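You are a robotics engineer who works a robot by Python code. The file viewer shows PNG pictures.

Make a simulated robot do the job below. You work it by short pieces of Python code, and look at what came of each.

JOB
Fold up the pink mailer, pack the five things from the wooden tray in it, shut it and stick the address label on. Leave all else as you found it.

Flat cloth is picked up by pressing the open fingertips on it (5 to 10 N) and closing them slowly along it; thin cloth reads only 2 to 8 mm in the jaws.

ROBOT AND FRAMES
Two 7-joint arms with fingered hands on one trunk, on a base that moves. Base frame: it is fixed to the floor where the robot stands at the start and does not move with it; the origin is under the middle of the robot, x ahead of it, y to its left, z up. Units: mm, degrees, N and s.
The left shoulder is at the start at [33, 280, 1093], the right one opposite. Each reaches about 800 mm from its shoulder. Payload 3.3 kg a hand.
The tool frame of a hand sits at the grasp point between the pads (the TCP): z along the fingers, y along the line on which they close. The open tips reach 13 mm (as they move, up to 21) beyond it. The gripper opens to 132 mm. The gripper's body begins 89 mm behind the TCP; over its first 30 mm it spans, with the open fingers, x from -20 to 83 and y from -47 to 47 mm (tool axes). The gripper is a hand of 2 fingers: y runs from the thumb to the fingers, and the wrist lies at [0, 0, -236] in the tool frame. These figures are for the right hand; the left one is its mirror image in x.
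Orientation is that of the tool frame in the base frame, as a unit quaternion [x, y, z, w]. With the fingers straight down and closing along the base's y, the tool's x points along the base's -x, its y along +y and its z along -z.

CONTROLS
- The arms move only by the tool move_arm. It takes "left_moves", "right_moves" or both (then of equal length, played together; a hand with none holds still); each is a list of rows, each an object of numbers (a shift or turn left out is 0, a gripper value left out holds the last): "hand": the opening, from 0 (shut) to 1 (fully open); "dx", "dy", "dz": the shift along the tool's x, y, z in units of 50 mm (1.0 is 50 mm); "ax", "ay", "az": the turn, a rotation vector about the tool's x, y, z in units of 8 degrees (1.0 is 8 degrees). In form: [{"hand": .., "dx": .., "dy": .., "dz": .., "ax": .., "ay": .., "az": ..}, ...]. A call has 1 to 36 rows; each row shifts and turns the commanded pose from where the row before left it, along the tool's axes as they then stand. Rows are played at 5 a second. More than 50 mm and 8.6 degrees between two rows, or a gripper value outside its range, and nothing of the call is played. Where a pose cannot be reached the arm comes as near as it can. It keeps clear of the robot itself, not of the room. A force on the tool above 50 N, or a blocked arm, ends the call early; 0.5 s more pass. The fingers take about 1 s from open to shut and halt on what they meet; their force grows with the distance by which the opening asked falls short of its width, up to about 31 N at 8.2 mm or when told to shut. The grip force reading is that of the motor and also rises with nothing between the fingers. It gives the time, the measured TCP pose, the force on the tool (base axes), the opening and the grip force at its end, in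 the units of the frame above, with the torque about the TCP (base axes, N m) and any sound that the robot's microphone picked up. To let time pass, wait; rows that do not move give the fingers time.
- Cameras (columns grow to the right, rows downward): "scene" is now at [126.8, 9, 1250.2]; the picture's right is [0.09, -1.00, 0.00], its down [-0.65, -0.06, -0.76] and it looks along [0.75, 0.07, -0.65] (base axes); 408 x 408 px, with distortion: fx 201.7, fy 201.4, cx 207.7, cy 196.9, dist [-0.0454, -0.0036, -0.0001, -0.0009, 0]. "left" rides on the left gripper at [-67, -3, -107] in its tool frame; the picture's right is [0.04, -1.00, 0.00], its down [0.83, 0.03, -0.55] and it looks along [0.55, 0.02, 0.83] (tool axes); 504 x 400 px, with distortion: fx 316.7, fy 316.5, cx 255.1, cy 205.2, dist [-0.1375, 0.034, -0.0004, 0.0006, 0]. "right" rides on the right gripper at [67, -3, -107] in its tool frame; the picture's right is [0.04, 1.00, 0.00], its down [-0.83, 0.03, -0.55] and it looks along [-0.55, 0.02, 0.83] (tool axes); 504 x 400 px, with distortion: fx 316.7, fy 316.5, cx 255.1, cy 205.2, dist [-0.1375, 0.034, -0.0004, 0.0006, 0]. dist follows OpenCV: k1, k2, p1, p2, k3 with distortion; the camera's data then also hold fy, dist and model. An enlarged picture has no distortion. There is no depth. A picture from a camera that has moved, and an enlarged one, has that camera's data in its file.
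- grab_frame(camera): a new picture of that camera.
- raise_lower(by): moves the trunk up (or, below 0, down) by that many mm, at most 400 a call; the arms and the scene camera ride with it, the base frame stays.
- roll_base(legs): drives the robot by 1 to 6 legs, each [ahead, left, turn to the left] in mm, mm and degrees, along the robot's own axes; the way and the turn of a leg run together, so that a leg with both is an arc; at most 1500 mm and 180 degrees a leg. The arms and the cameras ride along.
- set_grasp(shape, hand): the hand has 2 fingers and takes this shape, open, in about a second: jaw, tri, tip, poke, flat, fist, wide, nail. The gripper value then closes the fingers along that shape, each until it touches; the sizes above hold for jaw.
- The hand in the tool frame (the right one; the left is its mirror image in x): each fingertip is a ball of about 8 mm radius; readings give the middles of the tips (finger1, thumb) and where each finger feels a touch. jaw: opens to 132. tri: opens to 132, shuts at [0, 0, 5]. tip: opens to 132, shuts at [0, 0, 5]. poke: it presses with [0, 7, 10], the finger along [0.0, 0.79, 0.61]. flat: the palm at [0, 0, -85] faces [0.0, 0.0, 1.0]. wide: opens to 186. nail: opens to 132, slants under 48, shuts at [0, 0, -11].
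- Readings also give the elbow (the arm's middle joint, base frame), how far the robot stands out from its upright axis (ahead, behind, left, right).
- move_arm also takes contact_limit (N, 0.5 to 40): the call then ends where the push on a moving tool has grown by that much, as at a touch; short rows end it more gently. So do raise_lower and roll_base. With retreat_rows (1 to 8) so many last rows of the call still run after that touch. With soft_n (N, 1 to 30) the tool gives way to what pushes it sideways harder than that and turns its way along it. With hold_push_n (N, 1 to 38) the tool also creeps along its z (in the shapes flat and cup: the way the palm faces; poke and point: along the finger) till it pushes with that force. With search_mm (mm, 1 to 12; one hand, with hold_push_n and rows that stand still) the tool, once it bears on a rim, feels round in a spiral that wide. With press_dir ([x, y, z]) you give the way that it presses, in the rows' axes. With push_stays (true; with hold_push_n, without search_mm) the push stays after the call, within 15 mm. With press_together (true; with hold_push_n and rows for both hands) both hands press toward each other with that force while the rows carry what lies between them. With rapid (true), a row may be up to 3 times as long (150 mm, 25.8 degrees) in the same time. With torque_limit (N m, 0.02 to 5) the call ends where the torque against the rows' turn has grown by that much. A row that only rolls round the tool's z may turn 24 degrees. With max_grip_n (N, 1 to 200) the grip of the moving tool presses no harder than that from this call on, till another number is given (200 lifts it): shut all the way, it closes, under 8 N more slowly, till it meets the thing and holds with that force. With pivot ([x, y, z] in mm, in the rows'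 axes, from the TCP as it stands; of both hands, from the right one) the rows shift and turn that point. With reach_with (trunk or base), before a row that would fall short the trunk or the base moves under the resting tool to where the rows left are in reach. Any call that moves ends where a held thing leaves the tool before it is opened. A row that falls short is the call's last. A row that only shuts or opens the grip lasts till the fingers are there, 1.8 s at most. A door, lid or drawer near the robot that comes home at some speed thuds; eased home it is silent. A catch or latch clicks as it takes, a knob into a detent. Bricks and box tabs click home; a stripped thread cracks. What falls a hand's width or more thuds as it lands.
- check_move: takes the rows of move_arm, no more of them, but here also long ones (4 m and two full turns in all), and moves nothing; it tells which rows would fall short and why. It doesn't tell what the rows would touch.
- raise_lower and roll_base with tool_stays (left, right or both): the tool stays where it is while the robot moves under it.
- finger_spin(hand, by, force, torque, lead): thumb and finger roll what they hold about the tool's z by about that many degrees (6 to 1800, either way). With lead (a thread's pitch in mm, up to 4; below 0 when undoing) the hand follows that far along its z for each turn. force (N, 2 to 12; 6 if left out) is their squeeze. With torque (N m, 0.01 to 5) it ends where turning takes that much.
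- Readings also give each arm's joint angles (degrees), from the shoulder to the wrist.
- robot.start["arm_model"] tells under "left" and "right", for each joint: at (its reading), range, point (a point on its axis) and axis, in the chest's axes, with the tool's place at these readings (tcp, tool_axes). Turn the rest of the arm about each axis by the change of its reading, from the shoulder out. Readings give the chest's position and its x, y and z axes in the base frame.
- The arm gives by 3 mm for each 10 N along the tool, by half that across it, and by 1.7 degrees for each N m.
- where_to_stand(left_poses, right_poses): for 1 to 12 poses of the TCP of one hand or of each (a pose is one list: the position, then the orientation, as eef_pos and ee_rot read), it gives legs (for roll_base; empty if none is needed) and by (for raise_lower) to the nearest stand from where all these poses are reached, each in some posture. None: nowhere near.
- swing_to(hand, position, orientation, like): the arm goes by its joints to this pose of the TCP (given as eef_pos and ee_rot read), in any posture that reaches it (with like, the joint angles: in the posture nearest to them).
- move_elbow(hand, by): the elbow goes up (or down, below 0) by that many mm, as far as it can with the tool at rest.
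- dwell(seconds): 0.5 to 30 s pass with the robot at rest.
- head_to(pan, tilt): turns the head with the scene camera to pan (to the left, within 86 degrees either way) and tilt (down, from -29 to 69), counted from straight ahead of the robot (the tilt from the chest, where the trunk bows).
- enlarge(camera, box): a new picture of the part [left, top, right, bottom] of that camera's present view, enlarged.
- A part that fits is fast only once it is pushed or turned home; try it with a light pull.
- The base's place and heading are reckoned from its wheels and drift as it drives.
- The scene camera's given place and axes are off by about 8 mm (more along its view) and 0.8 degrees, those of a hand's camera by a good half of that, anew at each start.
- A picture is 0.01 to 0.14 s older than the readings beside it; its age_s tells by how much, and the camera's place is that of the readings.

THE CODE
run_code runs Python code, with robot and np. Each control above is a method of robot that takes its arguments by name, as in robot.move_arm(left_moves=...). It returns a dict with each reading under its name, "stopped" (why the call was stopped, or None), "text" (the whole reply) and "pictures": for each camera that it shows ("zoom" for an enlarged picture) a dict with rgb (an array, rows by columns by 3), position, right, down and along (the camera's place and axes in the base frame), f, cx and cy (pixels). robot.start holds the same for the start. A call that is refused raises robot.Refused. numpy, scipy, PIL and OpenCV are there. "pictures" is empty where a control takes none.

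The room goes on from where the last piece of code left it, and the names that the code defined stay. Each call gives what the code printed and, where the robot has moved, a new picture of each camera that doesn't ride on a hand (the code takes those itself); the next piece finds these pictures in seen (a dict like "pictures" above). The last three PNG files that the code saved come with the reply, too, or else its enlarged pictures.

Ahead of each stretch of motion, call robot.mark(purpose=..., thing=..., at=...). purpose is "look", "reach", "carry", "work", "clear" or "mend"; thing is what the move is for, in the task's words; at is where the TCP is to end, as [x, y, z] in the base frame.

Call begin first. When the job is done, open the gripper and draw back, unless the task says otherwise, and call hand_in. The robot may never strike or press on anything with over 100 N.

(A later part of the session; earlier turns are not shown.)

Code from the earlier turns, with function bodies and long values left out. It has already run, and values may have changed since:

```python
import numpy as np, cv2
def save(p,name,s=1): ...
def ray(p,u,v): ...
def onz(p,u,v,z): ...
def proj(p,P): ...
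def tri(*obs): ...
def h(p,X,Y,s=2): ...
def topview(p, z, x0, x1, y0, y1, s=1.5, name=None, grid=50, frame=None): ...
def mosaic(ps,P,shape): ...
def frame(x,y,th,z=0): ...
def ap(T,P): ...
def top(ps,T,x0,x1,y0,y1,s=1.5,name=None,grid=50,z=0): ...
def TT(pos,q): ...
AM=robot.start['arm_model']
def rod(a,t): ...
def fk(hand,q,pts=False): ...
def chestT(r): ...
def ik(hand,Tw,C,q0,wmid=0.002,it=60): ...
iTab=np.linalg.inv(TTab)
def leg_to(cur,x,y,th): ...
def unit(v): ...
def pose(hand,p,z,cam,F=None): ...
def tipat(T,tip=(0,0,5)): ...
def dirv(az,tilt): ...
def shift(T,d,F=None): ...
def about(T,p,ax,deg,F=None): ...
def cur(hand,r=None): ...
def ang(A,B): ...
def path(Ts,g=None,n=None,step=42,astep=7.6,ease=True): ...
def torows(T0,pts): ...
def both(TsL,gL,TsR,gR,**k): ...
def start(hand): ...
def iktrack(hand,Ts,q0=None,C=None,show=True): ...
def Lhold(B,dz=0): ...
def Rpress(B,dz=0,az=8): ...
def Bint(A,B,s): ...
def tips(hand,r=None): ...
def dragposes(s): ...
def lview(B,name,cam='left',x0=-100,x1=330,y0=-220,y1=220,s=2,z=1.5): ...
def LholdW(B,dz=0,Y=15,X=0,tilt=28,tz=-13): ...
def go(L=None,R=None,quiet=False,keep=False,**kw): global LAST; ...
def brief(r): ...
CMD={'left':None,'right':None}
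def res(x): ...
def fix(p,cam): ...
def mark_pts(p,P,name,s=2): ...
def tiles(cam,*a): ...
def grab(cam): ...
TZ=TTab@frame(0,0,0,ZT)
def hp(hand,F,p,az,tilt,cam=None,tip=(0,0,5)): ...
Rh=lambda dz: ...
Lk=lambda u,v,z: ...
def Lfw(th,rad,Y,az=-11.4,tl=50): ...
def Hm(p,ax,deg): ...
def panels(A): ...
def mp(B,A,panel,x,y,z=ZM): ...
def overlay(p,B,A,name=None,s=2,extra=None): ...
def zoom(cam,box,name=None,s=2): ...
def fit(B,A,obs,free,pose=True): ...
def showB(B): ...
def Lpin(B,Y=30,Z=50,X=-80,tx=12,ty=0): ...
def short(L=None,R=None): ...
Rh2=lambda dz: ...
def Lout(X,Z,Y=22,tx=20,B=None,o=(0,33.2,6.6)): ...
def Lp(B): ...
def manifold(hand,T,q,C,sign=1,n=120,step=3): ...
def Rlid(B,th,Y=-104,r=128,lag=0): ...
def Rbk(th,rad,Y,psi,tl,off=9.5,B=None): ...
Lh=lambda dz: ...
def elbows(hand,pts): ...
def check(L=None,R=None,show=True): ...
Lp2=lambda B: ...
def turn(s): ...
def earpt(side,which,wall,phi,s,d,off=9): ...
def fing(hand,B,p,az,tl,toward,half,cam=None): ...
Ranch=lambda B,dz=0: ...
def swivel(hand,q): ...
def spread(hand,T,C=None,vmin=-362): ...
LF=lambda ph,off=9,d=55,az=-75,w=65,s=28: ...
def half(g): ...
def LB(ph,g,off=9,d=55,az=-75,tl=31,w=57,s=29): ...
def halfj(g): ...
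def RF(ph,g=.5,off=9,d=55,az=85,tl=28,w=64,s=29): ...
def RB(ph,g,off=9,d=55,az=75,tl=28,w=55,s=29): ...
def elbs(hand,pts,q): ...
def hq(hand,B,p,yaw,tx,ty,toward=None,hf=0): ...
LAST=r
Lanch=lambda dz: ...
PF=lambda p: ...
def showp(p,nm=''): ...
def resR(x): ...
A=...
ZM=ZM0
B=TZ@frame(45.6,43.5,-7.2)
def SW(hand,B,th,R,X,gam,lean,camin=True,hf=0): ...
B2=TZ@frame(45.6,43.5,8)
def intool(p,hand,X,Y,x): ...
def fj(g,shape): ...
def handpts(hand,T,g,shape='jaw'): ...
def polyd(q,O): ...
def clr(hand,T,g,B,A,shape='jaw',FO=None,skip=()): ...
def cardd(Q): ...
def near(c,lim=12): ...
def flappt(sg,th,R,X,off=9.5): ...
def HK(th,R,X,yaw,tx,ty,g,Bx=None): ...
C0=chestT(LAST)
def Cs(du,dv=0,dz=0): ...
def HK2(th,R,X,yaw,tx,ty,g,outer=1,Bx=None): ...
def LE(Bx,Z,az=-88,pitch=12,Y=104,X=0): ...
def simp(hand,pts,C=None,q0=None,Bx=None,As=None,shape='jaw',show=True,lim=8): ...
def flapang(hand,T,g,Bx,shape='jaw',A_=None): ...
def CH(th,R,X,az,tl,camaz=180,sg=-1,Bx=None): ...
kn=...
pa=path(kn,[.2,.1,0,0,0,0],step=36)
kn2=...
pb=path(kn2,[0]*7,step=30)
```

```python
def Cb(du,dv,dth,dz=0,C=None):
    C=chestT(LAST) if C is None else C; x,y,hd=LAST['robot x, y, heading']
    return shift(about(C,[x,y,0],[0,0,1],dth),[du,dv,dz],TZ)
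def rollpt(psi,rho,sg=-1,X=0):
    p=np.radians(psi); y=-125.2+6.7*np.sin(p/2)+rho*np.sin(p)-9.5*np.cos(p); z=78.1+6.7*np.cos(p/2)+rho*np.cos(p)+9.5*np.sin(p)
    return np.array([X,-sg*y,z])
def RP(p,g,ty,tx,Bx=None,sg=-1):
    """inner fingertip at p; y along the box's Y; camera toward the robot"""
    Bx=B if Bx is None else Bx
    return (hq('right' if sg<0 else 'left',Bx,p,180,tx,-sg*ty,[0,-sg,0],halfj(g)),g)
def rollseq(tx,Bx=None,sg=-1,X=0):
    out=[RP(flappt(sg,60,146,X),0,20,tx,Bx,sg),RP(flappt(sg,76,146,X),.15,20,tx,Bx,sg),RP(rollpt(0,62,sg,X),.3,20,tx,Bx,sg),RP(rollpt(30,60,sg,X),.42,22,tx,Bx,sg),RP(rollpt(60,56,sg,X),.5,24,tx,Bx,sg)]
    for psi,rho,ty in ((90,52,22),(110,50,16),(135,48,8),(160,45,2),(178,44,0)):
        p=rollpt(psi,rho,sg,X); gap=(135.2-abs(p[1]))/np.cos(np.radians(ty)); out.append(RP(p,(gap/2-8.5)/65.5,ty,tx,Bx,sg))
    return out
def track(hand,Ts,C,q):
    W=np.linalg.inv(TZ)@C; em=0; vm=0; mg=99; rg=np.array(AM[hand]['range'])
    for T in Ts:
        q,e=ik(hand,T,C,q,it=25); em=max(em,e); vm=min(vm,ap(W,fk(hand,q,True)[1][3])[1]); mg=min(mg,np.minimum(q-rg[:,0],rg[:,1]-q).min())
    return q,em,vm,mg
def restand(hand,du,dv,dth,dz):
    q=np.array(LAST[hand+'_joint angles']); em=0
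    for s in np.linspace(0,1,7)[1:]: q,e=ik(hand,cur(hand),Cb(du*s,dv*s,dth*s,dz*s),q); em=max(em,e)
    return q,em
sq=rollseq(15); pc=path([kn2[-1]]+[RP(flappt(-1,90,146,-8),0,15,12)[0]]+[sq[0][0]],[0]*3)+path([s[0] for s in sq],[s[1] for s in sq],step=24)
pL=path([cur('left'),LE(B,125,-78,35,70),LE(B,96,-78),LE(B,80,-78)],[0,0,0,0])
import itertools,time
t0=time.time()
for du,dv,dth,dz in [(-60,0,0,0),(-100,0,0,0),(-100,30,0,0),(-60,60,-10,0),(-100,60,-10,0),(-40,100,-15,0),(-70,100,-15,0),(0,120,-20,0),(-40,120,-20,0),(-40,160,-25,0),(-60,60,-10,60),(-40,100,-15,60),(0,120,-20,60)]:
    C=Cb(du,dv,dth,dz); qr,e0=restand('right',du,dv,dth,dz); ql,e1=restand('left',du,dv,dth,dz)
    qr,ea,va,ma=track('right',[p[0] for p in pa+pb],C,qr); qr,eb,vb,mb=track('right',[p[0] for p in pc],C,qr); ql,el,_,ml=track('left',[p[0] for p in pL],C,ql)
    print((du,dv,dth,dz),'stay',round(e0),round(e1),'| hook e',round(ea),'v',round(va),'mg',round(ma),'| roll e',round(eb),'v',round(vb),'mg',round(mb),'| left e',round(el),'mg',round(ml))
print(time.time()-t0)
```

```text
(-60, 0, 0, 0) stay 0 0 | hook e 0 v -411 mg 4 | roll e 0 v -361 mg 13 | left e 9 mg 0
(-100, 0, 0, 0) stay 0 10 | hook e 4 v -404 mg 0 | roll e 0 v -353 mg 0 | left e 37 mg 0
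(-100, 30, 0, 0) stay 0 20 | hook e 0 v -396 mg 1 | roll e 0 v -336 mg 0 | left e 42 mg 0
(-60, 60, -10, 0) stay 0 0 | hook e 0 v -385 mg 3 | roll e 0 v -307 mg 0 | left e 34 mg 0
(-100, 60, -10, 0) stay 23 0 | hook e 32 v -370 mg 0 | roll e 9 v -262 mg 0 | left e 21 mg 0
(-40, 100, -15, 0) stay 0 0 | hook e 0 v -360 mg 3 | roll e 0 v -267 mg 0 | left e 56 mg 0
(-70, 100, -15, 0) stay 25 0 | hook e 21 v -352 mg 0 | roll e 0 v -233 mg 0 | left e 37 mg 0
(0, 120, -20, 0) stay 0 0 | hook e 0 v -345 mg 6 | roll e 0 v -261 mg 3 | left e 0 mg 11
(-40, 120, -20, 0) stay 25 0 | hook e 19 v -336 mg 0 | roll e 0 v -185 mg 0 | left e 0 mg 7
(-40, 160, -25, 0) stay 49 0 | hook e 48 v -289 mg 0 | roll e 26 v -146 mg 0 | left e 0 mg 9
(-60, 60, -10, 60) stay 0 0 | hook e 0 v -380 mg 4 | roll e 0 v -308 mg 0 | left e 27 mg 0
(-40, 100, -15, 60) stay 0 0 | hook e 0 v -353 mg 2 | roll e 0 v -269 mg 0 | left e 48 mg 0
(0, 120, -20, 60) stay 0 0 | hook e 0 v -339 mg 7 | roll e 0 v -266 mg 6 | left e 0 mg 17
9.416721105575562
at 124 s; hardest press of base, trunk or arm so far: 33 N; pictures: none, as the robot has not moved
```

```python
for du,dv,dth,dz in [(0,120,-20,0),(20,130,-22,0),(20,130,-22,60),(0,130,-18,0),(10,140,-20,0),(30,150,-24,0),(30,150,-24,60)]:
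    C=Cb(du,dv,dth,dz); qr,e0=restand('right',du,dv,dth,dz); ql,e1=restand('left',du,dv,dth,dz)
    qr,ea,va,ma=track('right',[p[0] for p in pa+pb],C,qr); qr,eb,vb,mb=track('right',[p[0] for p in pc],C,qr); ql,el,_,ml=track('left',[p[0] for p in pL],C,ql)
    print((du,dv,dth,dz),'stay',round(e0),round(e1),'| hook e',round(ea),'v',round(va),'mg',round(ma),'| roll e',round(eb),'v',round(vb),'mg',round(mb),'| left e',round(el),'mg',round(ml))
st=(10,130,-21,0); C=Cb(*st); qr,_=restand('right',*st); ql,_=restand('left',*st)
AU={**A,'front':90,'back':90,'earFL':88,'earBL':88,'earFR':90,'earBR':90}
qr=simp('right',pa,C,qr); qr=simp('right',pb,C,qr,As=lambda i,T,g:{**A,'sideR':flapang('right',T,g,B)[0]}); qr=simp('right',pc,C,qr,As=lambda i,T,g:AU)
simp('left',[(T,.5) for T,g in pL],C,ql,shape='wide');
```

```text
(0, 120, -20, 0) stay 0 0 | hook e 0 v -345 mg 6 | roll e 0 v -261 mg 3 | left e 0 mg 11
(20, 130, -22, 0) stay 0 0 | hook e 0 v -337 mg 8 | roll e 0 v -259 mg 8 | left e 0 mg 5
(20, 130, -22, 60) stay 0 0 | hook e 0 v -331 mg 9 | roll e 0 v -264 mg 10 | left e 0 mg 17
(0, 130, -18, 0) stay 0 0 | hook e 0 v -341 mg 8 | roll e 0 v -263 mg 8 | left e 0 mg 11
(10, 140, -20, 0) stay 0 0 | hook e 0 v -331 mg 8 | roll e 0 v -251 mg 8 | left e 0 mg 10
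(30, 150, -24, 0) stay 0 0 | hook e 0 v -317 mg 8 | roll e 0 v -236 mg 8 | left e 0 mg 2
(30, 150, -24, 60) stay 0 0 | hook e 0 v -311 mg 8 | roll e 0 v -242 mg 10 | left e 0 mg 15
0 [  21 -157   62] [ 106    6 -134   45  -45   52  -31] e 0.0 elb [-214 -165  380] 
1 [   3 -172   67] [ 109   10 -130   54  -51   45  -27] e 0.0 elb [-225 -182  396] 
2 [ -20 -179   65] [ 109   23 -119   73  -53   28  -20] e 0.0 elb [-261 -236  397] 
3 [ -47 -187   58] [ 108   36 -114   91  -50   15  -13] e 0.0 elb [-304 -281  386] 
4 [ -68 -193   51] [ 106   45 -113  103  -45    5   -9] e 0.0 elb [-342 -308  372] 
5 [ -79 -195   45] [ 103   50 -113  110  -41   -3   -5] e 0.0 elb [-366 -321  359] 
6 [ -88 -195   40] [ 100   55 -112  116  -37  -11   -1] e 0.0 elb [-385 -329  347] 
7 [ -96 -194   35] [  97   58 -113  121  -32  -19    2] e 0.0 elb [-401 -334  334] 
8 [-102 -193   28] [  92   60 -113  125  -25  -27    3] e 0.0 elb [-414 -337  321] 
9 [-106 -192   21] [  87   62 -114  127  -17  -35    1] e 0.0 elb [-422 -337  305] 
10 [-108 -191   11] [  79   62 -114  128   -4  -41   -3] e 0.0 elb [-426 -335  285] 
11 [-100 -191   -9] [  67   59 -115  124   21  -43  -22] e 0.0 elb [-427 -326  247] 
12 [ -81 -191  -17] [  65   55 -114  119   24  -42  -21] e 0.0 elb [-413 -319  237] sideR:5(Tdist) spR:6(Tdist) inR:7(Tdist)
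13 [ -64 -191  -19] [  66   53 -114  116   21  -41  -18] e 0.0 elb [-402 -316  237] inR:-3(Tmid) sideR:-1(Fmid) spR:-0(Tmid)
0 [ -64 -193  -10] [  68   54 -112  118   17  -42  -12] e 0.0 elb [-405 -320  244] sideR:-0(Fmid)
1 [ -64 -196    8] [  71   56 -110  121    8  -43    1] e 0.0 elb [-409 -325  258] sideR:0(Fmid)
2 [ -64 -199   28] [  82   57 -107  122  -17  -38   22] e 0.0 elb [-402 -331  292] sideR:0(Fmid) spR:3(Fmid) inR:6(Fmid)
3 [ -63 -200   49] [  91   56 -104  120  -35  -28   37] e 0.0 elb [-388 -330  322] inR:-1(Fmid) spR:2(Fmid) sideR:6(Fmid)
4 [ -63 -197   69] [  98   52 -102  116  -46  -16   44] e 0.0 elb [-371 -324  346] inR:-0(Fmid)
5 [ -61 -190   90] [ 103   47 -101  110  -54   -4   47] e 0.0 elb [-351 -313  368] inR:1(Fprox)
6 [ -56 -175  112] [ 108   40 -100  100  -61    9   47] e 0.0 elb [-324 -294  389] inR:0(Fprox)
7 [ -47 -155  129] [ 111   31 -101   89  -66   18   46] e 0.0 elb [-290 -263  408] inR:0(Fmid)
8 [ -36 -129  138] [ 113   19 -103   74  -71   27   42] e 0.0 elb [-254 -217  422] inR:0(Fmid)
9 [ -26 -102  137] [ 114    8 -107   64  -74   31   42] e 0.0 elb [-227 -165  430] inR:-0(Ftip)
10 [-19 -80 133] [ 114   -4 -113   52  -76   36   41] e 0.0 elb [-209 -112  429] inR:-0(Ftip)
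11 [-15 -69 129] [ 114  -11 -119   44  -77   41   39] e 0.0 elb [-202  -78  422] inR:-0(Ftip)
0 [-14 -91 139] [ 114    0 -109   54  -78   31   41] e 0.0 elb [-213 -128  429] 
1 [ -10 -130  149] [ 112   15 -101   67  -75   23   43] e 0.0 elb [-241 -197  424] 
2 [  -6 -170  146] [ 111   23 -100   69  -72   23   39] e 0.0 elb [-263 -232  414] 
3 [  -3 -201  134] [ 109   27 -101   67  -69   24   34] e 0.0 elb [-274 -249  403] 
4 [  -1 -216  124] [ 108   29 -102   66  -68   25   32] e 0.0 elb [-279 -256  395] 
5 [  -1 -206  132] [ 108   28 -101   67  -68   25   33] e 0.0 elb [-277 -253  399] 
6 [  -1 -185  139] [ 109   27 -100   69  -69   23   37] e 0.0 elb [-273 -247  403] 
7 [  -1 -163  142] [109  25 -98  71 -69  22  40] e 0.0 elb [-267 -241  404] 
8 [  -1 -141  135] [107  24 -97  73 -67  20  43] e 0.0 elb [-262 -238  396] 
9 [  -1 -126  120] [104  24 -96  74 -65  19  45] e 0.0 elb [-259 -237  385] 
10 [  -1 -113  101] [102  23 -96  75 -63  17  46] e 0.0 elb [-254 -235  373] 
11 [  -1 -104   82] [100  21 -97  75 -62  13  47] e 0.0 elb [-247 -227  365] earBR:4(Ttip) earFR:4(Ttip)
12 [  -1 -104   66] [101  17 -99  76 -64   8  49] e 0.0 elb [-236 -210  367] earBR:3(Ttip) earFR:3(Ttip)
13 [  -1 -108   53] [ 101   13 -102   75  -67    4   51] e 0.0 elb [-225 -191  370] earBR:3(Ttip) earFR:3(Ttip)
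14 [  -1 -115   44] [ 102    9 -105   73  -68    1   52] e 0.0 elb [-217 -176  370] earBR:3(Ttip) earFR:4(Ttip)
15 [  -1 -121   39] [ 102    8 -106   73  -69    0   51] e 0.0 elb [-216 -173  369] earBR:3(Ttip) earFR:4(Ttip)
0 [-1  2 25] [  95    4 -101   71  -59    2   15] e 0.0 elb [ -6 354 340]  armcard 225
1 [-1  2 38] [ 96   4 -98  70 -61   5  20] e 0.0 elb [ -6 356 343]  armcard 225
2 [-1  3 50] [ 96   5 -96  68 -63   7  24] e 0.0 elb [ -5 359 345]  armcard 225
3 [-1  4 60] [ 96   5 -93  67 -65   9  29] e 0.0 elb [ -3 362 347]  armcard 224
4 [-1  5 70] [ 96   6 -91  66 -66  11  35] e 0.0 elb [ -2 366 347]  armcard 221
5 [-1  6 79] [ 95   7 -88  65 -67  12  40] e 0.0 elb [  0 371 346]  armcard 217
6 [-1  8 87] [ 94   9 -86  65 -69  13  45] e 0.0 elb [  2 378 343]  armcard 213
7 [-1 10 94] [ 93  10 -83  65 -69  13  51] e 0.0 elb [  5 385 340]  armcard 207
8 [ -1  12 100] [ 92  12 -80  66 -70  13  57] e 0.0 elb [  7 393 335]  armcard 200
9 [ -1  15 105] [ 91  14 -78  67 -71  13  63] e 0.0 elb [  9 403 329]  armcard 192
10 [ -1  18 110] [ 89  16 -75  69 -71  12  70] e 0.0 elb [ 11 413 322]  armcard 185
11 [ -1  21 114] [ 87  18 -72  71 -71  11  77] e 0.0 elb [ 13 423 314]  armcard 177
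12 [ -1  24 117] [ 85  20 -69  74 -71  10  84] e 0.0 elb [ 13 435 305]  armcard 169
13 [ -1  28 120] [ 83  22 -66  77 -70   9  91] e 0.0 elb [ 13 446 295]  armcard 163
14 [ -1  32 122] [ 80  24 -63  80 -70   7  98] e 0.0 elb [ 12 457 285]  armcard 157
15 [ -1  36 124] [ 78  26 -60  83 -69   6 106] e 0.0 elb [ 11 468 275]  armcard 152
16 [ -1  40 125] [ 75  27 -58  87 -68   4 113] e 0.0 elb [  8 479 265]  armcard 148
17 [ -1  44 126] [ 72  29 -55  90 -67   2 121] e 0.0 elb [  5 490 256]  armcard 146
18 [ -1  49 127] [ 70  31 -53  93 -67   0 128] e 0.0 elb [  1 500 247]  armcard 144
19 [ -1  54 127] [ 67  32 -51  97 -66  -3 136] e 0.0 elb [ -3 509 238]  armcard 145
20 [ -1  59 128] [ 65  33 -49 100 -65  -5 144] e 0.0 elb [ -7 518 230]  armcard 146
21 [ -1  64 128] [ 62  35 -47 103 -64  -8 152] e 0.0 elb [-11 526 224]  armcard 148
22 [ -1  70 128] [ 60  36 -45 106 -64 -10 160] e 0.0 elb [-16 533 218]  armcard 151
23 [ -1  76 128] [ 57  38 -44 109 -61 -12 164] e 0.0 elb [-23 545 209]  armcard 151
24 [ -1  89 123] [ 47  42 -40 111 -51  -7 156] e 0.0 elb [-48 576 186]  armcard 133
25 [ -1 104 111] [ 37  45 -37 110 -41   0 146] e 0.0 elb [-76 600 167]  armcard 106
26 [ -1 109  97] [ 30  45 -36 106 -34   7 139] e 0.0 elb [-95 606 151] earBL:-0(Fdist) earFL:5(Tmid) armcard 84
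27 [ -1 109  81] [ 29  44 -37 104 -33   8 136] e 0.0 elb [-99 604 146] earFL:-9(Tmid) earBL:-9(Fdist) armcard 76
at 124 s; hardest press of base, trunk or arm so far: 33 N; pictures: none, as the robot has not moved
```

```python
def LE(Bx,Z,az=-80,pitch=12,Y=104,X=0,roll=0):
    T=hp('left',Bx,[X,Y,Z],az,90-pitch); return about(T,T[:3,3],T[:3,2],roll)
pL=path([cur('left'),LE(B,85,-76,50,35),LE(B,112,-79,22,85),LE(B,96),LE(B,80)],[0,0,0,0,0])
for st in [(10,130,-21,0),(0,130,-18,0),(10,140,-20,0)]:
    C=Cb(*st); ql,_=restand('left',*st); print(st)
    simp('left',[(T,.5) for T,g in pL],C,ql,shape='wide',lim=20);
```

```text
(10, 130, -21, 0)
0 [-1 10 39] [  96   10 -100   81  -55   -2   12] e 0.0 elb [  4 384 343] earFL:4(cam) armcard 212
1 [-1 26 72] [ 96  20 -97  93 -51  -5  11] e 0.0 elb [ 15 436 347] earFL:19(cam) armcard 199
2 [-1 41 91] [ 94  30 -95 101 -45  -7   7] e 0.0 elb [ 17 484 338]  armcard 188
3 [ -1  55 101] [ 90  38 -93 107 -36  -7   1] e 0.0 elb [ 11 526 321]  armcard 172
4 [ -1  69 109] [ 85  45 -93 110 -27  -6  -6] e 0.0 elb [  0 562 303]  armcard 153
5 [ -1  82 113] [ 79  51 -92 111 -17  -1 -14] e 0.0 elb [-14 591 285]  armcard 134
6 [ -1  98 111] [ 72  55 -92 110  -7   6 -21] e 0.0 elb [-30 612 266] earBL:15(Tmid) armcard 104
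7 [ -1 109  98] [ 65  56 -92 106   3  13 -26] e 0.0 elb [-40 618 247] earBL:-0(Tdist) earFL:5(Fmid) armcard 78
8 [ -1 109  81] [ 63  54 -93 103   4  14 -28] e 0.0 elb [-41 614 238] earFL:-11(Fmid) earBL:-10(Tdist) inL:14(cam) table:16(cam) spL:19(cam) card:19(wrist) armcard 69
(0, 130, -18, 0)
0 [-1 10 39] [  96    5 -101   73  -54    2    8] e 0.0 elb [-22 381 344] earFL:4(cam) armcard 233
1 [-1 26 72] [ 96  16 -97  86 -50  -1   7] e 0.0 elb [ -9 434 347] earFL:19(cam) armcard 215
2 [-1 41 91] [ 94  25 -95  94 -44  -3   4] e 0.0 elb [ -6 482 338]  armcard 198
3 [ -1  55 101] [ 90  33 -93 100 -36  -3  -2] e 0.0 elb [-10 523 321]  armcard 180
4 [ -1  69 109] [ 85  40 -92 104 -28  -2  -8] e 0.0 elb [-20 558 302]  armcard 158
5 [ -1  82 113] [ 80  46 -92 105 -18   2 -15] e 0.0 elb [-33 586 283]  armcard 134
6 [ -1  98 111] [ 73  50 -91 104  -9   9 -21] e 0.0 elb [-47 607 263] earBL:15(Tmid) armcard 104
7 [ -1 109  98] [ 67  50 -91 100   0  16 -26] e 0.0 elb [-58 613 242] earBL:-0(Tdist) earFL:5(Fmid) armcard 77
8 [ -1 109  81] [ 65  49 -92  97   1  18 -27] e 0.0 elb [-59 609 234] earFL:-11(Fmid) earBL:-10(Tdist) inL:14(cam) table:16(cam) spL:19(cam) card:19(wrist) armcard 69
(10, 140, -20, 0)
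0 [-1 10 39] [  96    6 -100   77  -55   -1   11] e 0.0 elb [ -4 384 343] earFL:4(cam) armcard 219
1 [-1 26 72] [ 96  17 -97  89 -51  -4  10] e 0.0 elb [  9 436 347] earFL:19(cam) armcard 203
2 [-1 41 91] [ 94  26 -95  98 -45  -6   7] e 0.0 elb [ 13 484 337]  armcard 190
3 [ -1  55 101] [ 90  35 -93 104 -36  -7   1] e 0.0 elb [  9 526 320]  armcard 173
4 [ -1  69 109] [ 85  42 -92 108 -27  -5  -6] e 0.0 elb [ -1 562 302]  armcard 154
5 [ -1  82 113] [ 79  47 -92 109 -17  -2 -14] e 0.0 elb [-14 591 283]  armcard 134
6 [ -1  98 111] [ 72  52 -92 108  -7   5 -21] e 0.0 elb [-29 613 263] earBL:15(Tmid) armcard 104
7 [ -1 109  98] [ 66  52 -92 104   2  12 -26] e 0.0 elb [-40 620 243] earBL:-0(Tdist) earFL:5(Fmid) armcard 78
8 [ -1 109  81] [ 64  51 -93 101   3  14 -28] e 0.0 elb [-41 616 234] earFL:-11(Fmid) earBL:-10(Tdist) inL:14(cam) table:16(cam) spL:19(cam) card:19(wrist) armcard 69
at 124 s; hardest press of base, trunk or arm so far: 33 N; pictures: none, as the robot has not moved
```

```python
robot.mark(purpose='reach',thing='right side wall of the mailer (stand that keeps the elbow off the room wall)',at=[float(v) for v in cur('right')[:3,3]])
r=robot.roll_base(legs=[[-18,134,-19]],tool_stays='both'); LAST=r; CMD['left']=CMD['right']=None; brief(r); print(r['robot x, y, heading'], ap(iTab,[*r['robot x, y, heading'][:2],0]))
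ps=zoom('scene',[80,110,340,330]); pl=grab('left'); pr=grab('right')
overlay(ps,B,A,'s.png'); overlay(pl,B,A,'l.png'); overlay(pr,B,A,'r.png');
```

```text
t 127.0 stopped: None
  L pos [456.9  37.3 777.3] uvz [ 43.99  42.98 777.3 ] F [ 2.1  6.8 19.6] w 6.5 gf 0.0 q [  95   -1 -102   67  -58    2    9] elb [ -23  350 1099]
  R pos [ 449.5 -113.6  817.6] uvz [  55.04 -107.7   817.6 ] F [-0.5 -0.5  0.8] w 27.1 gf 0.1 q [ 106    8 -134   46  -42   52  -32] elb [-211 -166 1137]
   left_touch: [[-4.9, 10.4, 14.0], [-5.3, -14.6, 14.5]] | hardest press of base, trunk or arm so far: 33 N
[27.0, 273.4, -26.7] [-411.48  224.93    0.  ]
at 127 s; hardest press of base, trunk or arm so far: 33 N; pictures: scene, s.png, l.png, r.png
```

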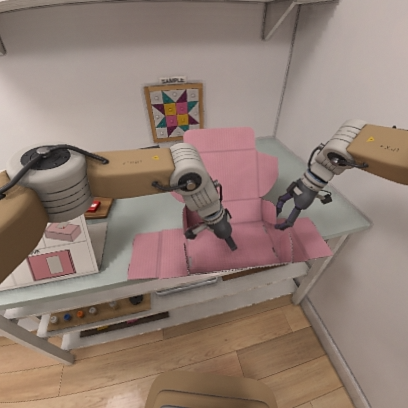

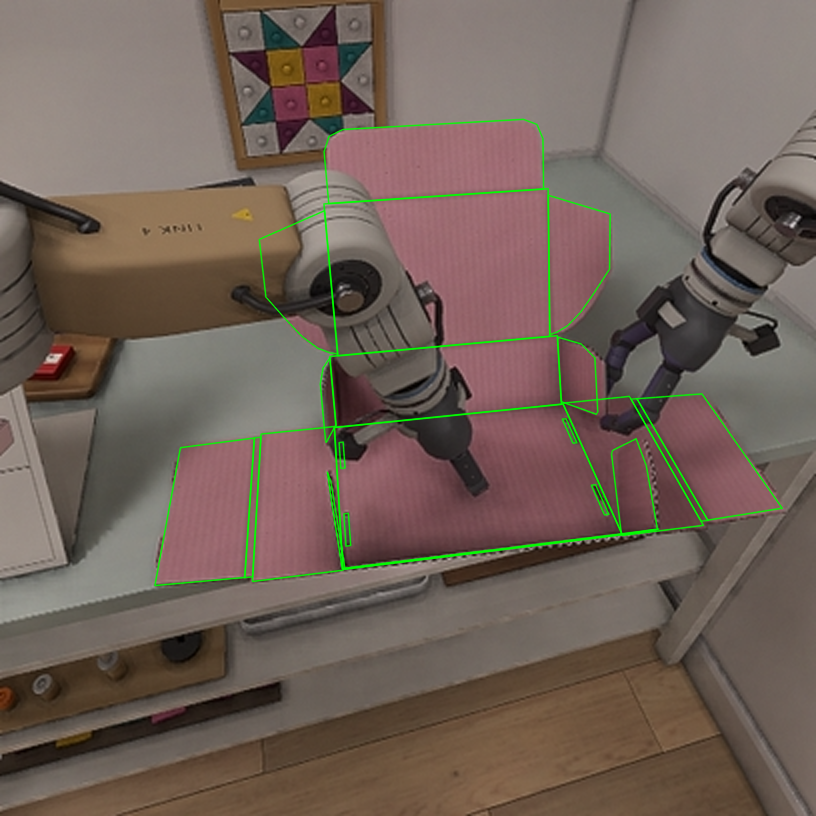

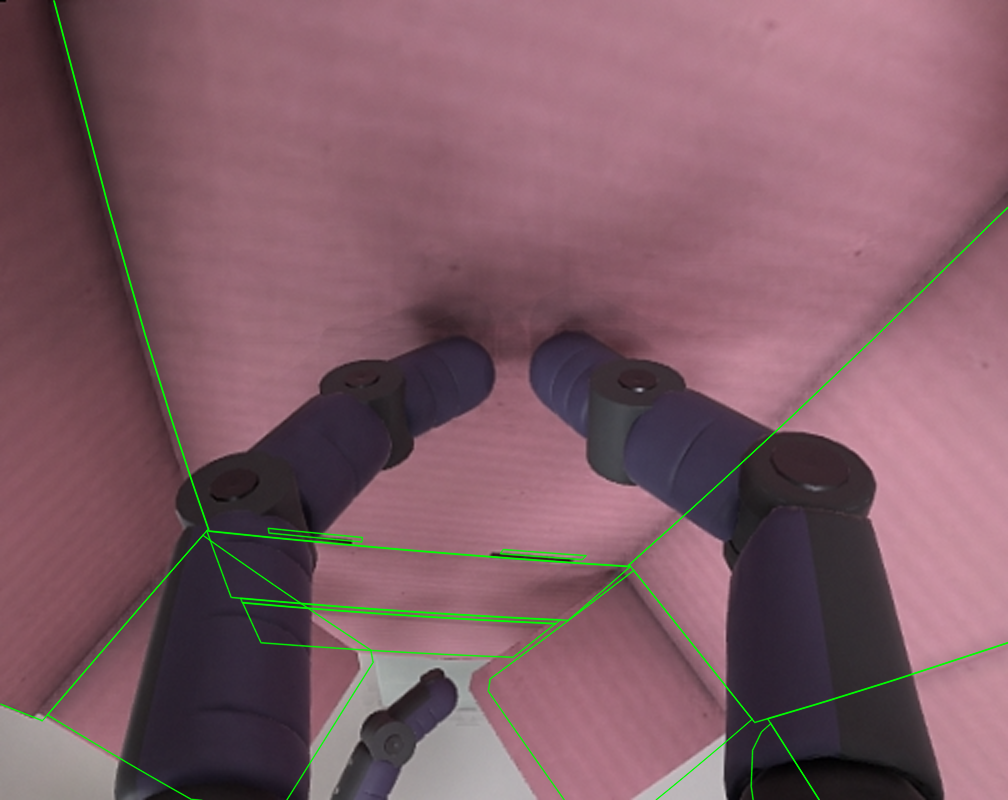

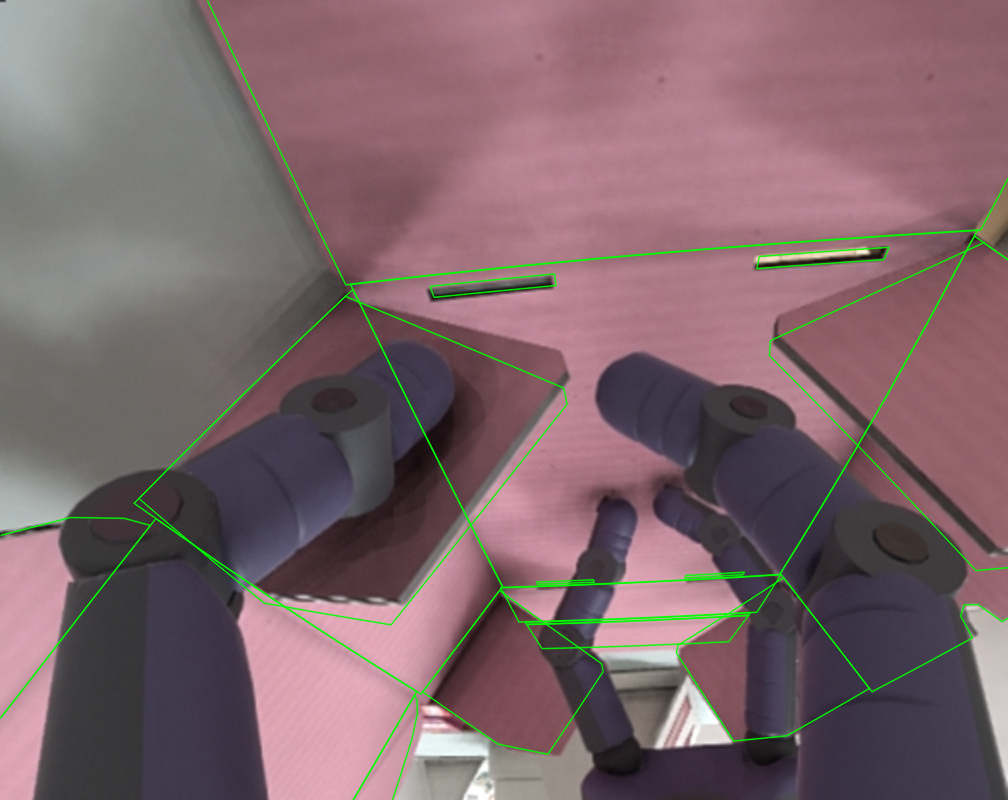

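```python
def hh(TL,gL,shL,TR,gR,shR='jaw'):
    P,R1,L1=handpts('left',TL,gL,shL); Q,R2,L2=handpts('right',TR,gR,shR); D=np.linalg.norm(P[:,None]-Q[None],axis=2)-R1[:,None]-R2[None]; i,j=np.unravel_index(D.argmin(),D.shape); return round(D[i,j]),L1[i],L2[j]
def HKp(p,yaw,tx,ty,g,Bx=None,hand='right'):
    Bx=B if Bx is None else Bx
    T=hq(hand,Bx,p,yaw,tx,ty); return shift(T,-halfj(g)*T[:3,1])
def flapang2(hand,T,g,Bx,fi='F'):
    P,Rr,L=handpts(hand,T,g); m=np.array([l.startswith(fi) for l in L]); P,Rr=P[m],Rr[m]; L=[l for l in L if l.startswith(fi)]
    Q=ap(np.linalg.inv(Bx),P); sg=1 if hand=='left' else -1
    y=sg*Q[:,1]-125.2; z=Q[:,2]-ZM; R=np.hypot(y,z); a=np.degrees(np.arctan2(z,y)); dx=np.maximum(0,np.abs(Q[:,0])-np.where(R<77,81,75)); dr=np.maximum(0,R-159)
    rr=(Rr+1.5)**2-dx**2-dr**2; m=rr>0
    if not m.any(): return 0,''
    th=np.where(m,a+np.degrees(np.arcsin(np.sqrt(np.maximum(rr,0))/np.maximum(R,15))),-99); i=th.argmax(); return max(0,th[i]),L[i]+f' R{R[i]:.0f}'
kn=[start('right'),HKp([-25,-188,52],-94,10,14,.25),HKp([-92,-204,28],-90,36,4,.3),HKp([-103,-205,-8],-90,50,0,.3),HKp([-88,-205,-19],-90,55,0,.3),HKp([-60,-205,-19],-90,55,0,.3)]
pa=path(kn,[.2,.25,.3,.3,.3,.3],step=36)
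ks=[(10,84,-58,-84,54,0,.3),(28,95,-56,-66,47,4,.28),(48,108,-54,-44,38,10,.22),(70,122,-50,-22,28,10,.18),(95,130,-45,-6,22,0,.15),(120,132,-42,0,20,-12,.13)]
kn2=[kn[-1]]+[HKp(flappt(-1,th,R,X),yaw,tx,ty,g) for th,R,X,yaw,tx,ty,g in ks]
pb=path(kn2,[.3]+[k[-1] for k in ks],step=30)
kr=[(92,134,-42,0,22,2,.15),(56,136,-38,0,24,22,.2)]
kn3=[kn2[-1]]+[HKp(flappt(-1,th,R,X),yaw,tx,ty,g) for th,R,X,yaw,tx,ty,g in kr]
pb2=path(kn3,[.13,.15,.2],step=34)
q=simp('right',pa); q=simp('right',pb+pb2,None,q,As=lambda i,T,g:{**A,'sideR':flapang2('right',T,g,B)[0]})
print([(round(t),l) for t,l in (flapang2('right',T,g,B) for T,g in pb+pb2)]); print(min(hh(cur('left'),.035,'wide',T,g) for T,g in pb))
def RP(p,g,ty,tx,Bx=None,sg=-1,cam=0):
    Bx=B if Bx is None else Bx
    return (hq('right' if sg<0 else 'left',Bx,p,cam,tx,-sg*ty,[0,-sg,0],halfj(g)),g)
sq=rollseq(24,X=-5); pc=path([kn3[-1]]+[s[0] for s in sq],[.2]+[s[1] for s in sq],step=24)
simp('right',pc,None,q,As=lambda i,T,g:AU,lim=25);
print(len(pa),len(pb),len(pb2))
```

```text
0 [  20 -166   59] [ 108   12 -133   53  -43   46  -35] e 0.0 elb [-220 -182  389] 
1 [   3 -189   61] [ 112   19 -132   68  -43   34  -38] e 0.0 elb [-242 -212  409] 
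2 [ -17 -195   60] [ 115   27 -129   86  -43   18  -36] e 0.0 elb [-272 -243  420] 
3 [ -39 -199   58] [ 118   34 -129  102  -41    2  -34] e 0.0 elb [-298 -266  423] 
4 [ -58 -202   54] [ 118   38 -131  114  -39  -14  -33] e 0.0 elb [-316 -281  420] 
5 [ -73 -204   48] [ 116   41 -133  123  -36  -30  -34] e 0.0 elb [-325 -290  409] 
6 [ -84 -205   32] [ 109   45 -135  128  -27  -47  -42] e 0.0 elb [-333 -303  377] 
7 [ -87 -205   13] [  96   49 -139  128    8  -59  -75] e 0.0 elb [-352 -315  323] 
8 [ -65 -205    7] [  91   47 -139  123   20  -57  -84] e 0.0 elb [-343 -309  306] sideR:7(Fdist)
9 [ -48 -205    7] [  92   45 -136  120   13  -56  -78] e 0.0 elb [-334 -305  311] sideR:-0(Fmid) spR:2(Fmid) inR:2(Fmid)
0 [ -46 -207   24] [  97   46 -135  122    3  -55  -73] e 0.0 elb [-338 -308  328] spR:-1(Fmid) inR:-1(Fmid) sideR:-1(Fmid)
1 [ -44 -207   43] [ 103   46 -132  123  -13  -51  -65] e 0.0 elb [-338 -308  354] inR:-1(Fmid) spR:2(Fmid) sideR:6(Fmid)
2 [ -43 -206   55] [ 109   45 -132  123  -23  -44  -62] e 0.0 elb [-335 -303  376] inR:-0(Fmid)
3 [ -42 -205   67] [ 113   44 -131  122  -28  -37  -64] e 0.0 elb [-336 -301  394] inR:-0(Fmid)
4 [ -43 -200   78] [ 117   44 -131  121  -31  -30  -68] e 0.0 elb [-337 -297  408] inR:-0(Fmid)
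5 [ -44 -194   88] [ 120   42 -131  120  -34  -23  -72] e 0.0 elb [-335 -292  422] inR:-0(Fmid)
6 [ -44 -187   98] [ 123   40 -130  118  -36  -17  -76] e 0.0 elb [-331 -285  436] inR:0(Fmid)
7 [ -45 -179  108] [ 125   38 -130  117  -38  -11  -80] e 0.0 elb [-326 -275  449] inR:0(Fmid)
8 [ -45 -169  118] [ 127   35 -129  115  -40   -6  -84] e 0.0 elb [-318 -263  462] inR:0(Ftip)
9 [ -45 -157  125] [ 129   31 -129  112  -42   -1  -88] e 0.0 elb [-308 -247  473] inR:0(Ftip)
10 [ -45 -143  130] [ 130   25 -128  111  -45    2  -89] e 0.0 elb [-294 -224  486] inR:-0(Ftip)
11 [ -45 -126  135] [ 132   19 -127  108  -47    5  -91] e 0.0 elb [-279 -196  497] inR:0(Ftip)
12 [ -45 -106  137] [ 132   12 -127  105  -49    8  -93] e 0.0 elb [-265 -165  504] inR:-0(Ftip)
13 [-45 -83 133] [ 132    2 -126  101  -53   11  -93] e 0.0 elb [-247 -119  506] inR:-0(Ftip)
14 [-44 -61 126] [ 132   -6 -126   96  -56   14  -94] e 0.0 elb [-235  -78  501] inR:0(Ftip)
15 [-44 -50 121] [ 131  -11 -126   93  -57   15  -94] e 0.0 elb [-230  -56  495] inR:0(Ftip)
16 [-44 -67 129] [ 132   -4 -126   97  -54   13  -95] e 0.0 elb [-239  -91  504] inR:0(Ftip)
17 [-44 -98 139] [ 133    9 -127  104  -50   10  -99] e 0.0 elb [-261 -150  509] inR:-0(Ftip)
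18 [ -43 -128  140] [ 132   20 -129  106  -44    9 -105] e 0.0 elb [-285 -202  499] inR:0(Ftip)
19 [ -42 -157  135] [ 131   30 -131  106  -39   11 -112] e 0.0 elb [-310 -245  480] inR:0(Ftip)
20 [ -41 -180  127] [ 128   37 -132  104  -35   14 -118] e 0.0 elb [-329 -271  460] inR:0(Ftip)
21 [ -40 -191  121] [ 126   40 -133  102  -33   16 -121] e 0.0 elb [-336 -282  449] inR:0(Ftip)
[(11, 'Fdist R84'), (24, 'Fmid R92'), (32, 'Fmid R101'), (38, 'Fmid R110'), (44, 'Fmid R117'), (49, 'Fmid R123'), (54, 'Fmid R130'), (59, 'Fmid R136'), (65, 'Ftip R120'), (71, 'Ftip R123'), (78, 'Ftip R125'), (86, 'Ftip R128'), (94, 'Ftip R130'), (105, 'Ftip R131'), (115, 'Ftip R131'), (120, 'Ftip R132'), (112, 'Ftip R133'), (98, 'Ftip R134'), (85, 'Ftip R134'), (72, 'Ftip R135'), (61, 'Ftip R136'), (56, 'Ftip R136')]
(12, 'palm', 'Tprox')
0 [ -25 -206  121] [ 126   39 -134   97  -32   19 -123] e 0.0 elb [-330 -279  447] 
1 [  -8 -216  123] [ 125   36 -134   91  -33   22 -125] e 0.0 elb [-320 -272  447] 
2 [  -6 -201  134] [ 126   35 -133   92  -34   21 -123] e 0.0 elb [-315 -265  454] 
3 [  -7 -176  141] [ 126   32 -131   94  -34   19 -119] e 0.0 elb [-309 -257  460] 
4 [  -7 -152  140] [ 126   31 -129   95  -34   18 -116] e 0.0 elb [-301 -250  460] 
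5 [  -7 -132  128] [ 123   29 -128   96  -32   16 -114] e 0.0 elb [-292 -247  451] 
6 [  -7 -118  107] [ 120   28 -128   96  -30   13 -113] e 0.0 elb [-283 -246  438] 
7 [  -7 -104   86] [ 117   26 -128   96  -30    9 -112] e 0.0 elb [-269 -236  430] earFR:6(Ftip) earBR:9(Ftip) wingR:24(cam)
8 [  -7 -104   68] [ 117   20 -130   97  -33    4 -111] e 0.0 elb [-254 -216  432] earFR:2(Ftip) earBR:6(Ftip)
9 [  -7 -107   54] [ 117   15 -131   96  -37    0 -108] e 0.0 elb [-238 -191  435] earFR:2(Ftip) earBR:6(Ftip)
10 [  -7 -115   44] [ 117   10 -132   95  -41   -2 -107] e 0.0 elb [-228 -171  435] earFR:2(Ftip) earBR:6(Ftip)
11 [  -7 -121   39] [ 117    9 -133   95  -42   -3 -107] e 0.0 elb [-225 -167  434] earFR:2(Ftip) earBR:6(Ftip) base:24(Ttip) sideR:24(Ftip)
10 16 6
at 127 s; hardest press of base, trunk or arm so far: 33 N; pictures: none, as the robot has not moved
```

```python
ks[-1]=(118,132,-44,0,20,-8,.12)
kn2=[kn[-1]]+[HKp(flappt(-1,th,R,X),yaw,tx,ty,g) for th,R,X,yaw,tx,ty,g in ks]
pb=path(kn2,[.3]+[k[-1] for k in ks],step=30)
kn3=[kn2[-1]]+[HKp(flappt(-1,th,R,X),yaw,tx,ty,g) for th,R,X,yaw,tx,ty,g in [(92,134,-42,0,22,4,.15),(54,136,-38,0,24,22,.25)]]
pb2=path(kn3,[.12,.15,.25],step=34)
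print(min(hh(cur('left'),.035,'wide',T,g) for T,g in pb))
if check(None,pa+pb+pb2):
    robot.mark(purpose='reach',thing='right side wall of the mailer',at=[float(v) for v in pa[-1][0][:3,3]])
    r=go(None,pa,keep=True)
    pr0=grab('right'); overlay(pr0,B,{**A,'sideR':8},'r0.png')
    ps=zoom('scene',[200,150,360,310]); overlay(ps,B,{**A,'sideR':8},'s.png')
```

```text
(22, 'palm', 'Tprox')
OK
  R elbow min v -315.0 end [-336. -282.  447.] [ 126.   40. -133.  102.  -33.   16. -121.]
   right off target [ 0.01 -0.04  0.47] 0.4
t 129.5 stopped: None
  L pos [455.5  36.8 778.5] uvz [ 42.66  42.31 778.5 ] F [ 3.6  4.6 19.5] w 7.5 gf 0.0 q [  95   -1 -102   67  -57    2    9] elb [ -24  347 1099]
  R pos [ 361.8 -149.4  768.4] uvz [ -27.65 -153.92  768.4 ] F [0.1 0.5 0.5] w 39.5 gf 0.1 q [  82   51 -122  120    9  -56  -85] elb [-363 -312 1045]
   left_touch: [[-4.7, 10.2, 14.2], [-5.1, -13.1, 14.0]] | hardest press of base, trunk or arm so far: 33 N
at 130 s; hardest press of base, trunk or arm so far: 33 N; pictures: scene, r0.png, s.png
```

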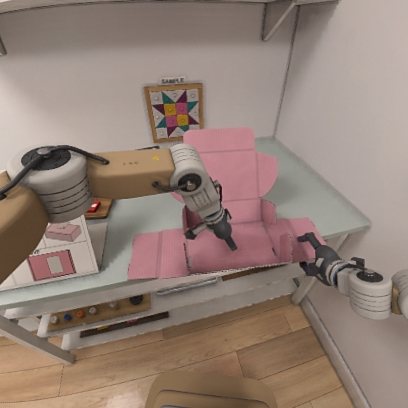

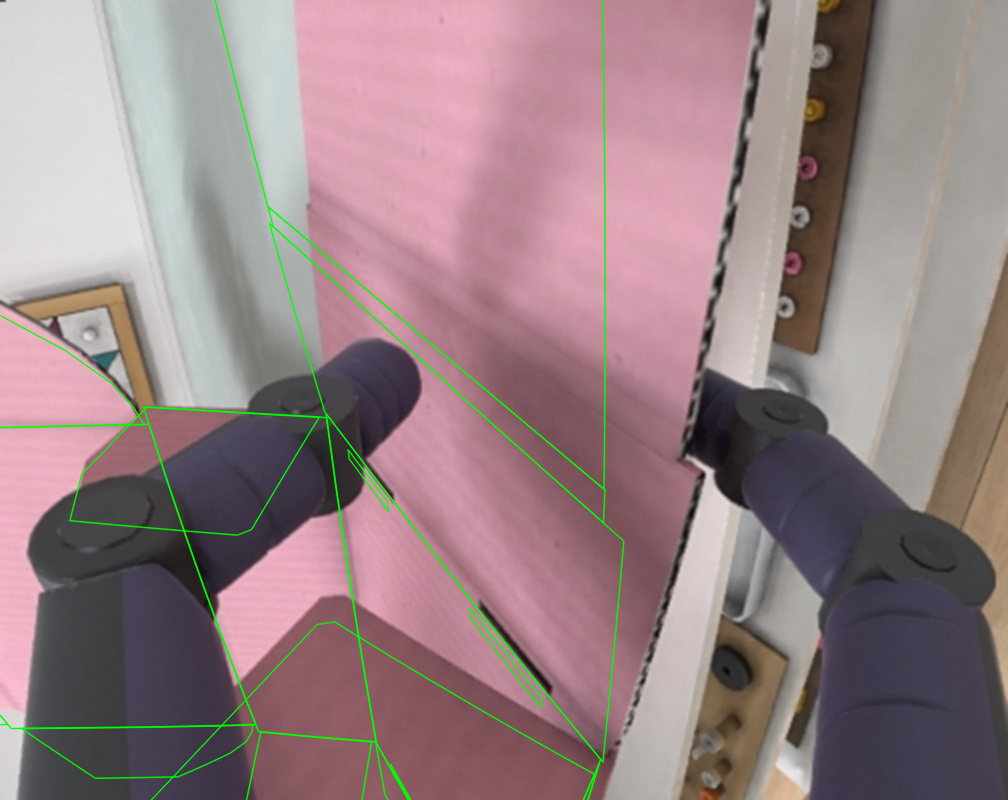

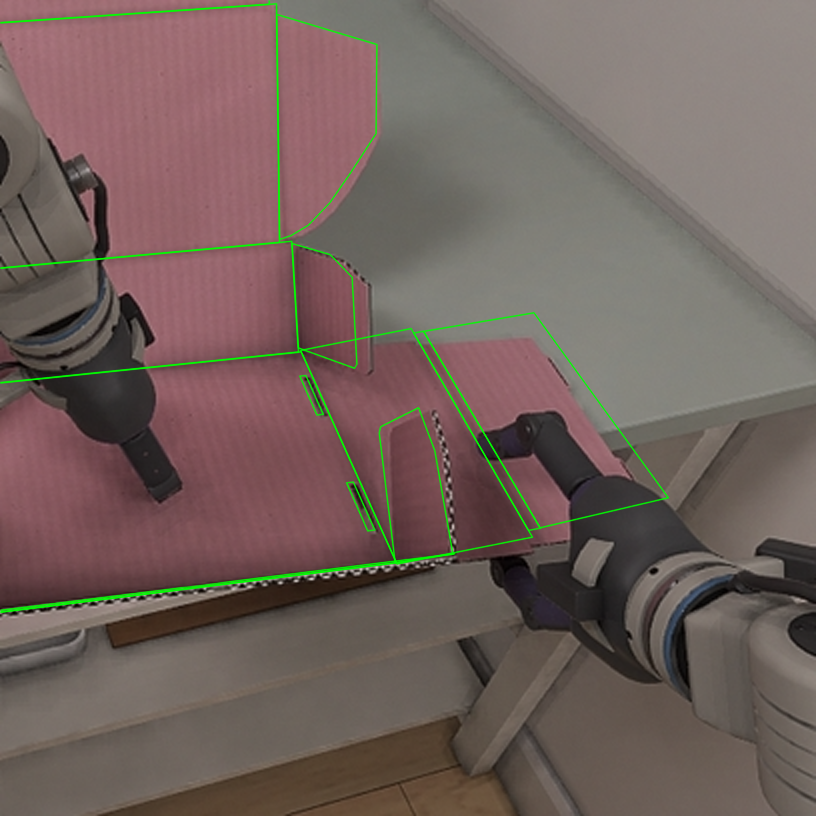

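```python
if check(None,pb+pb2):
    robot.mark(purpose='work',thing='fold the right side wall up',at=[float(v) for v in pb2[-1][0][:3,3]])
    r=go(None,pb+pb2)
    A.update(sideR=59,earFR=80,earBR=80)
    ps=zoom('scene',[120,110,350,310]); pl=grab('left'); pr=grab('right')
    overlay(ps,B,A,'s.png'); overlay(pl,B,A,'l.png'); overlay(pr,B,A,'r.png')
```

```text
OK
  R elbow min v -317.0 end [-339. -297.  412.] [ 116.   44. -116.  100.  -46.   13. -127.]
   right off target [ 0.   -2.57  0.15] 0.2
t 134.2 stopped: None
  L pos [455.7  36.3 778.5] uvz [ 42.92  41.84 778.5 ] F [ 3.1  5.  19.3] w 7.0 gf 0.0 q [  95   -1 -102   67  -57    2    9] elb [ -25  350 1097]
  R pos [ 372.9 -140.8  880.1] uvz [ -17.68 -144.03  880.1 ] F [-0.1  0.1 -0.4] w 33.3 gf 0.0 q [ 115   46 -114  101  -48   12 -128] elb [-340 -299 1169]
   left_touch: [[-4.8, 9.5, 14.0], [-4.9, -12.8, 13.2]] | hardest press of base, trunk or arm so far: 33 N
at 134 s; hardest press of base, trunk or arm so far: 33 N; pictures: scene, s.png, l.png, r.png
```

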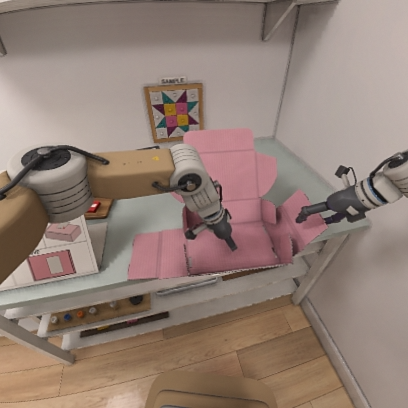

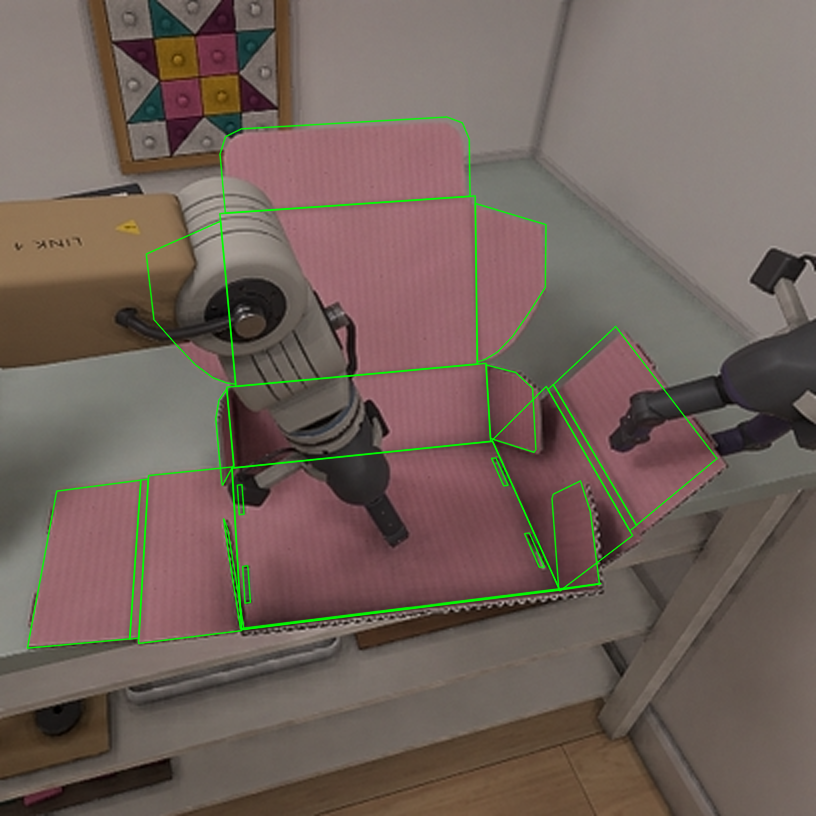

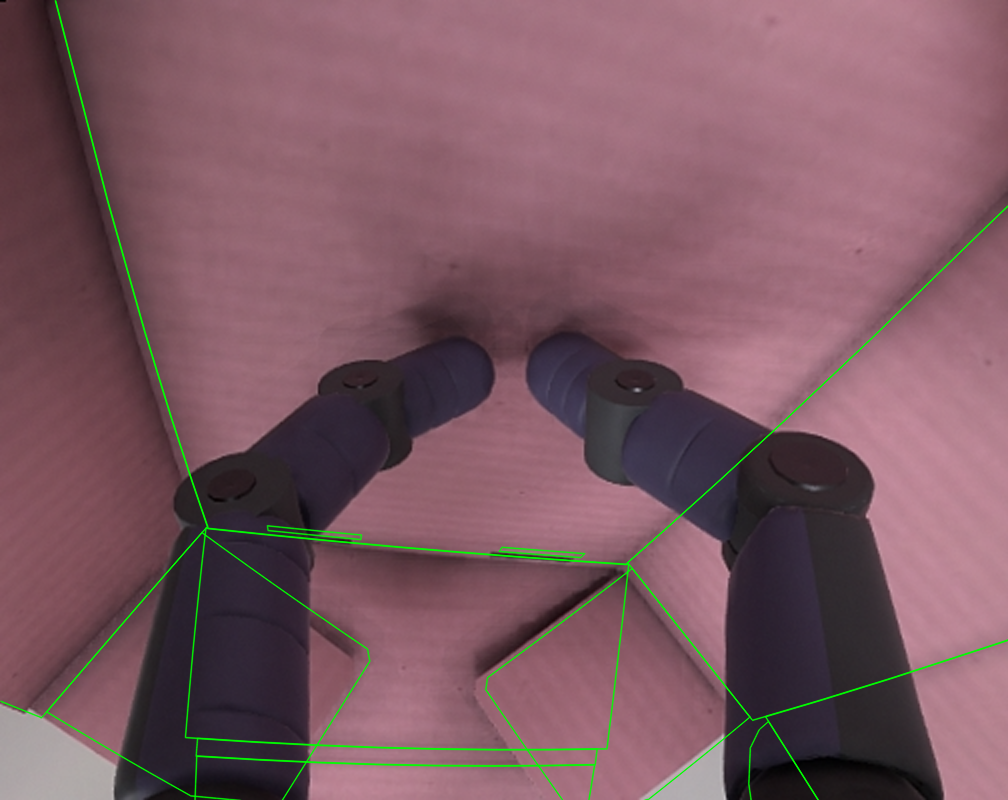

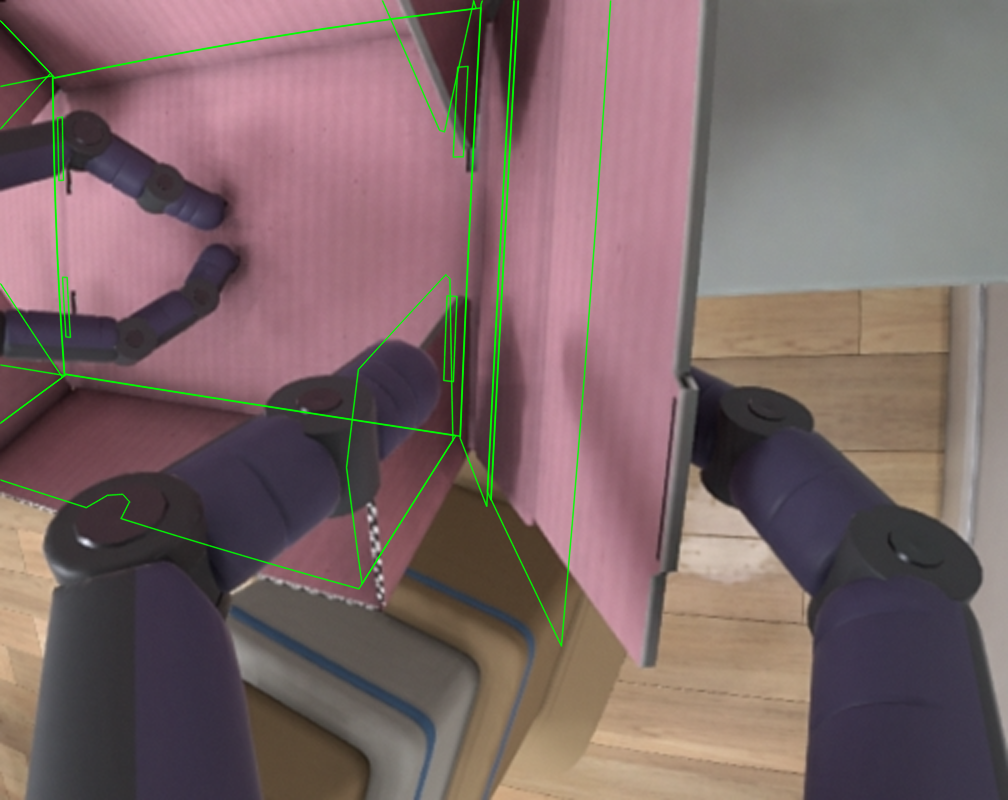

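```python
z1=zoom('scene',[120,190,220,290]); z2=zoom('scene',[240,180,340,280]); z3=zoom('left',[110,240,330,400])
overlay(z1,B,A,'z1.png'); overlay(z2,B,A,'z2.png'); overlay(z3,B,A,'z3.png');
```

```text
at 134 s; hardest press of base, trunk or arm so far: 33 N; pictures: z1.png, z2.png, z3.png
```

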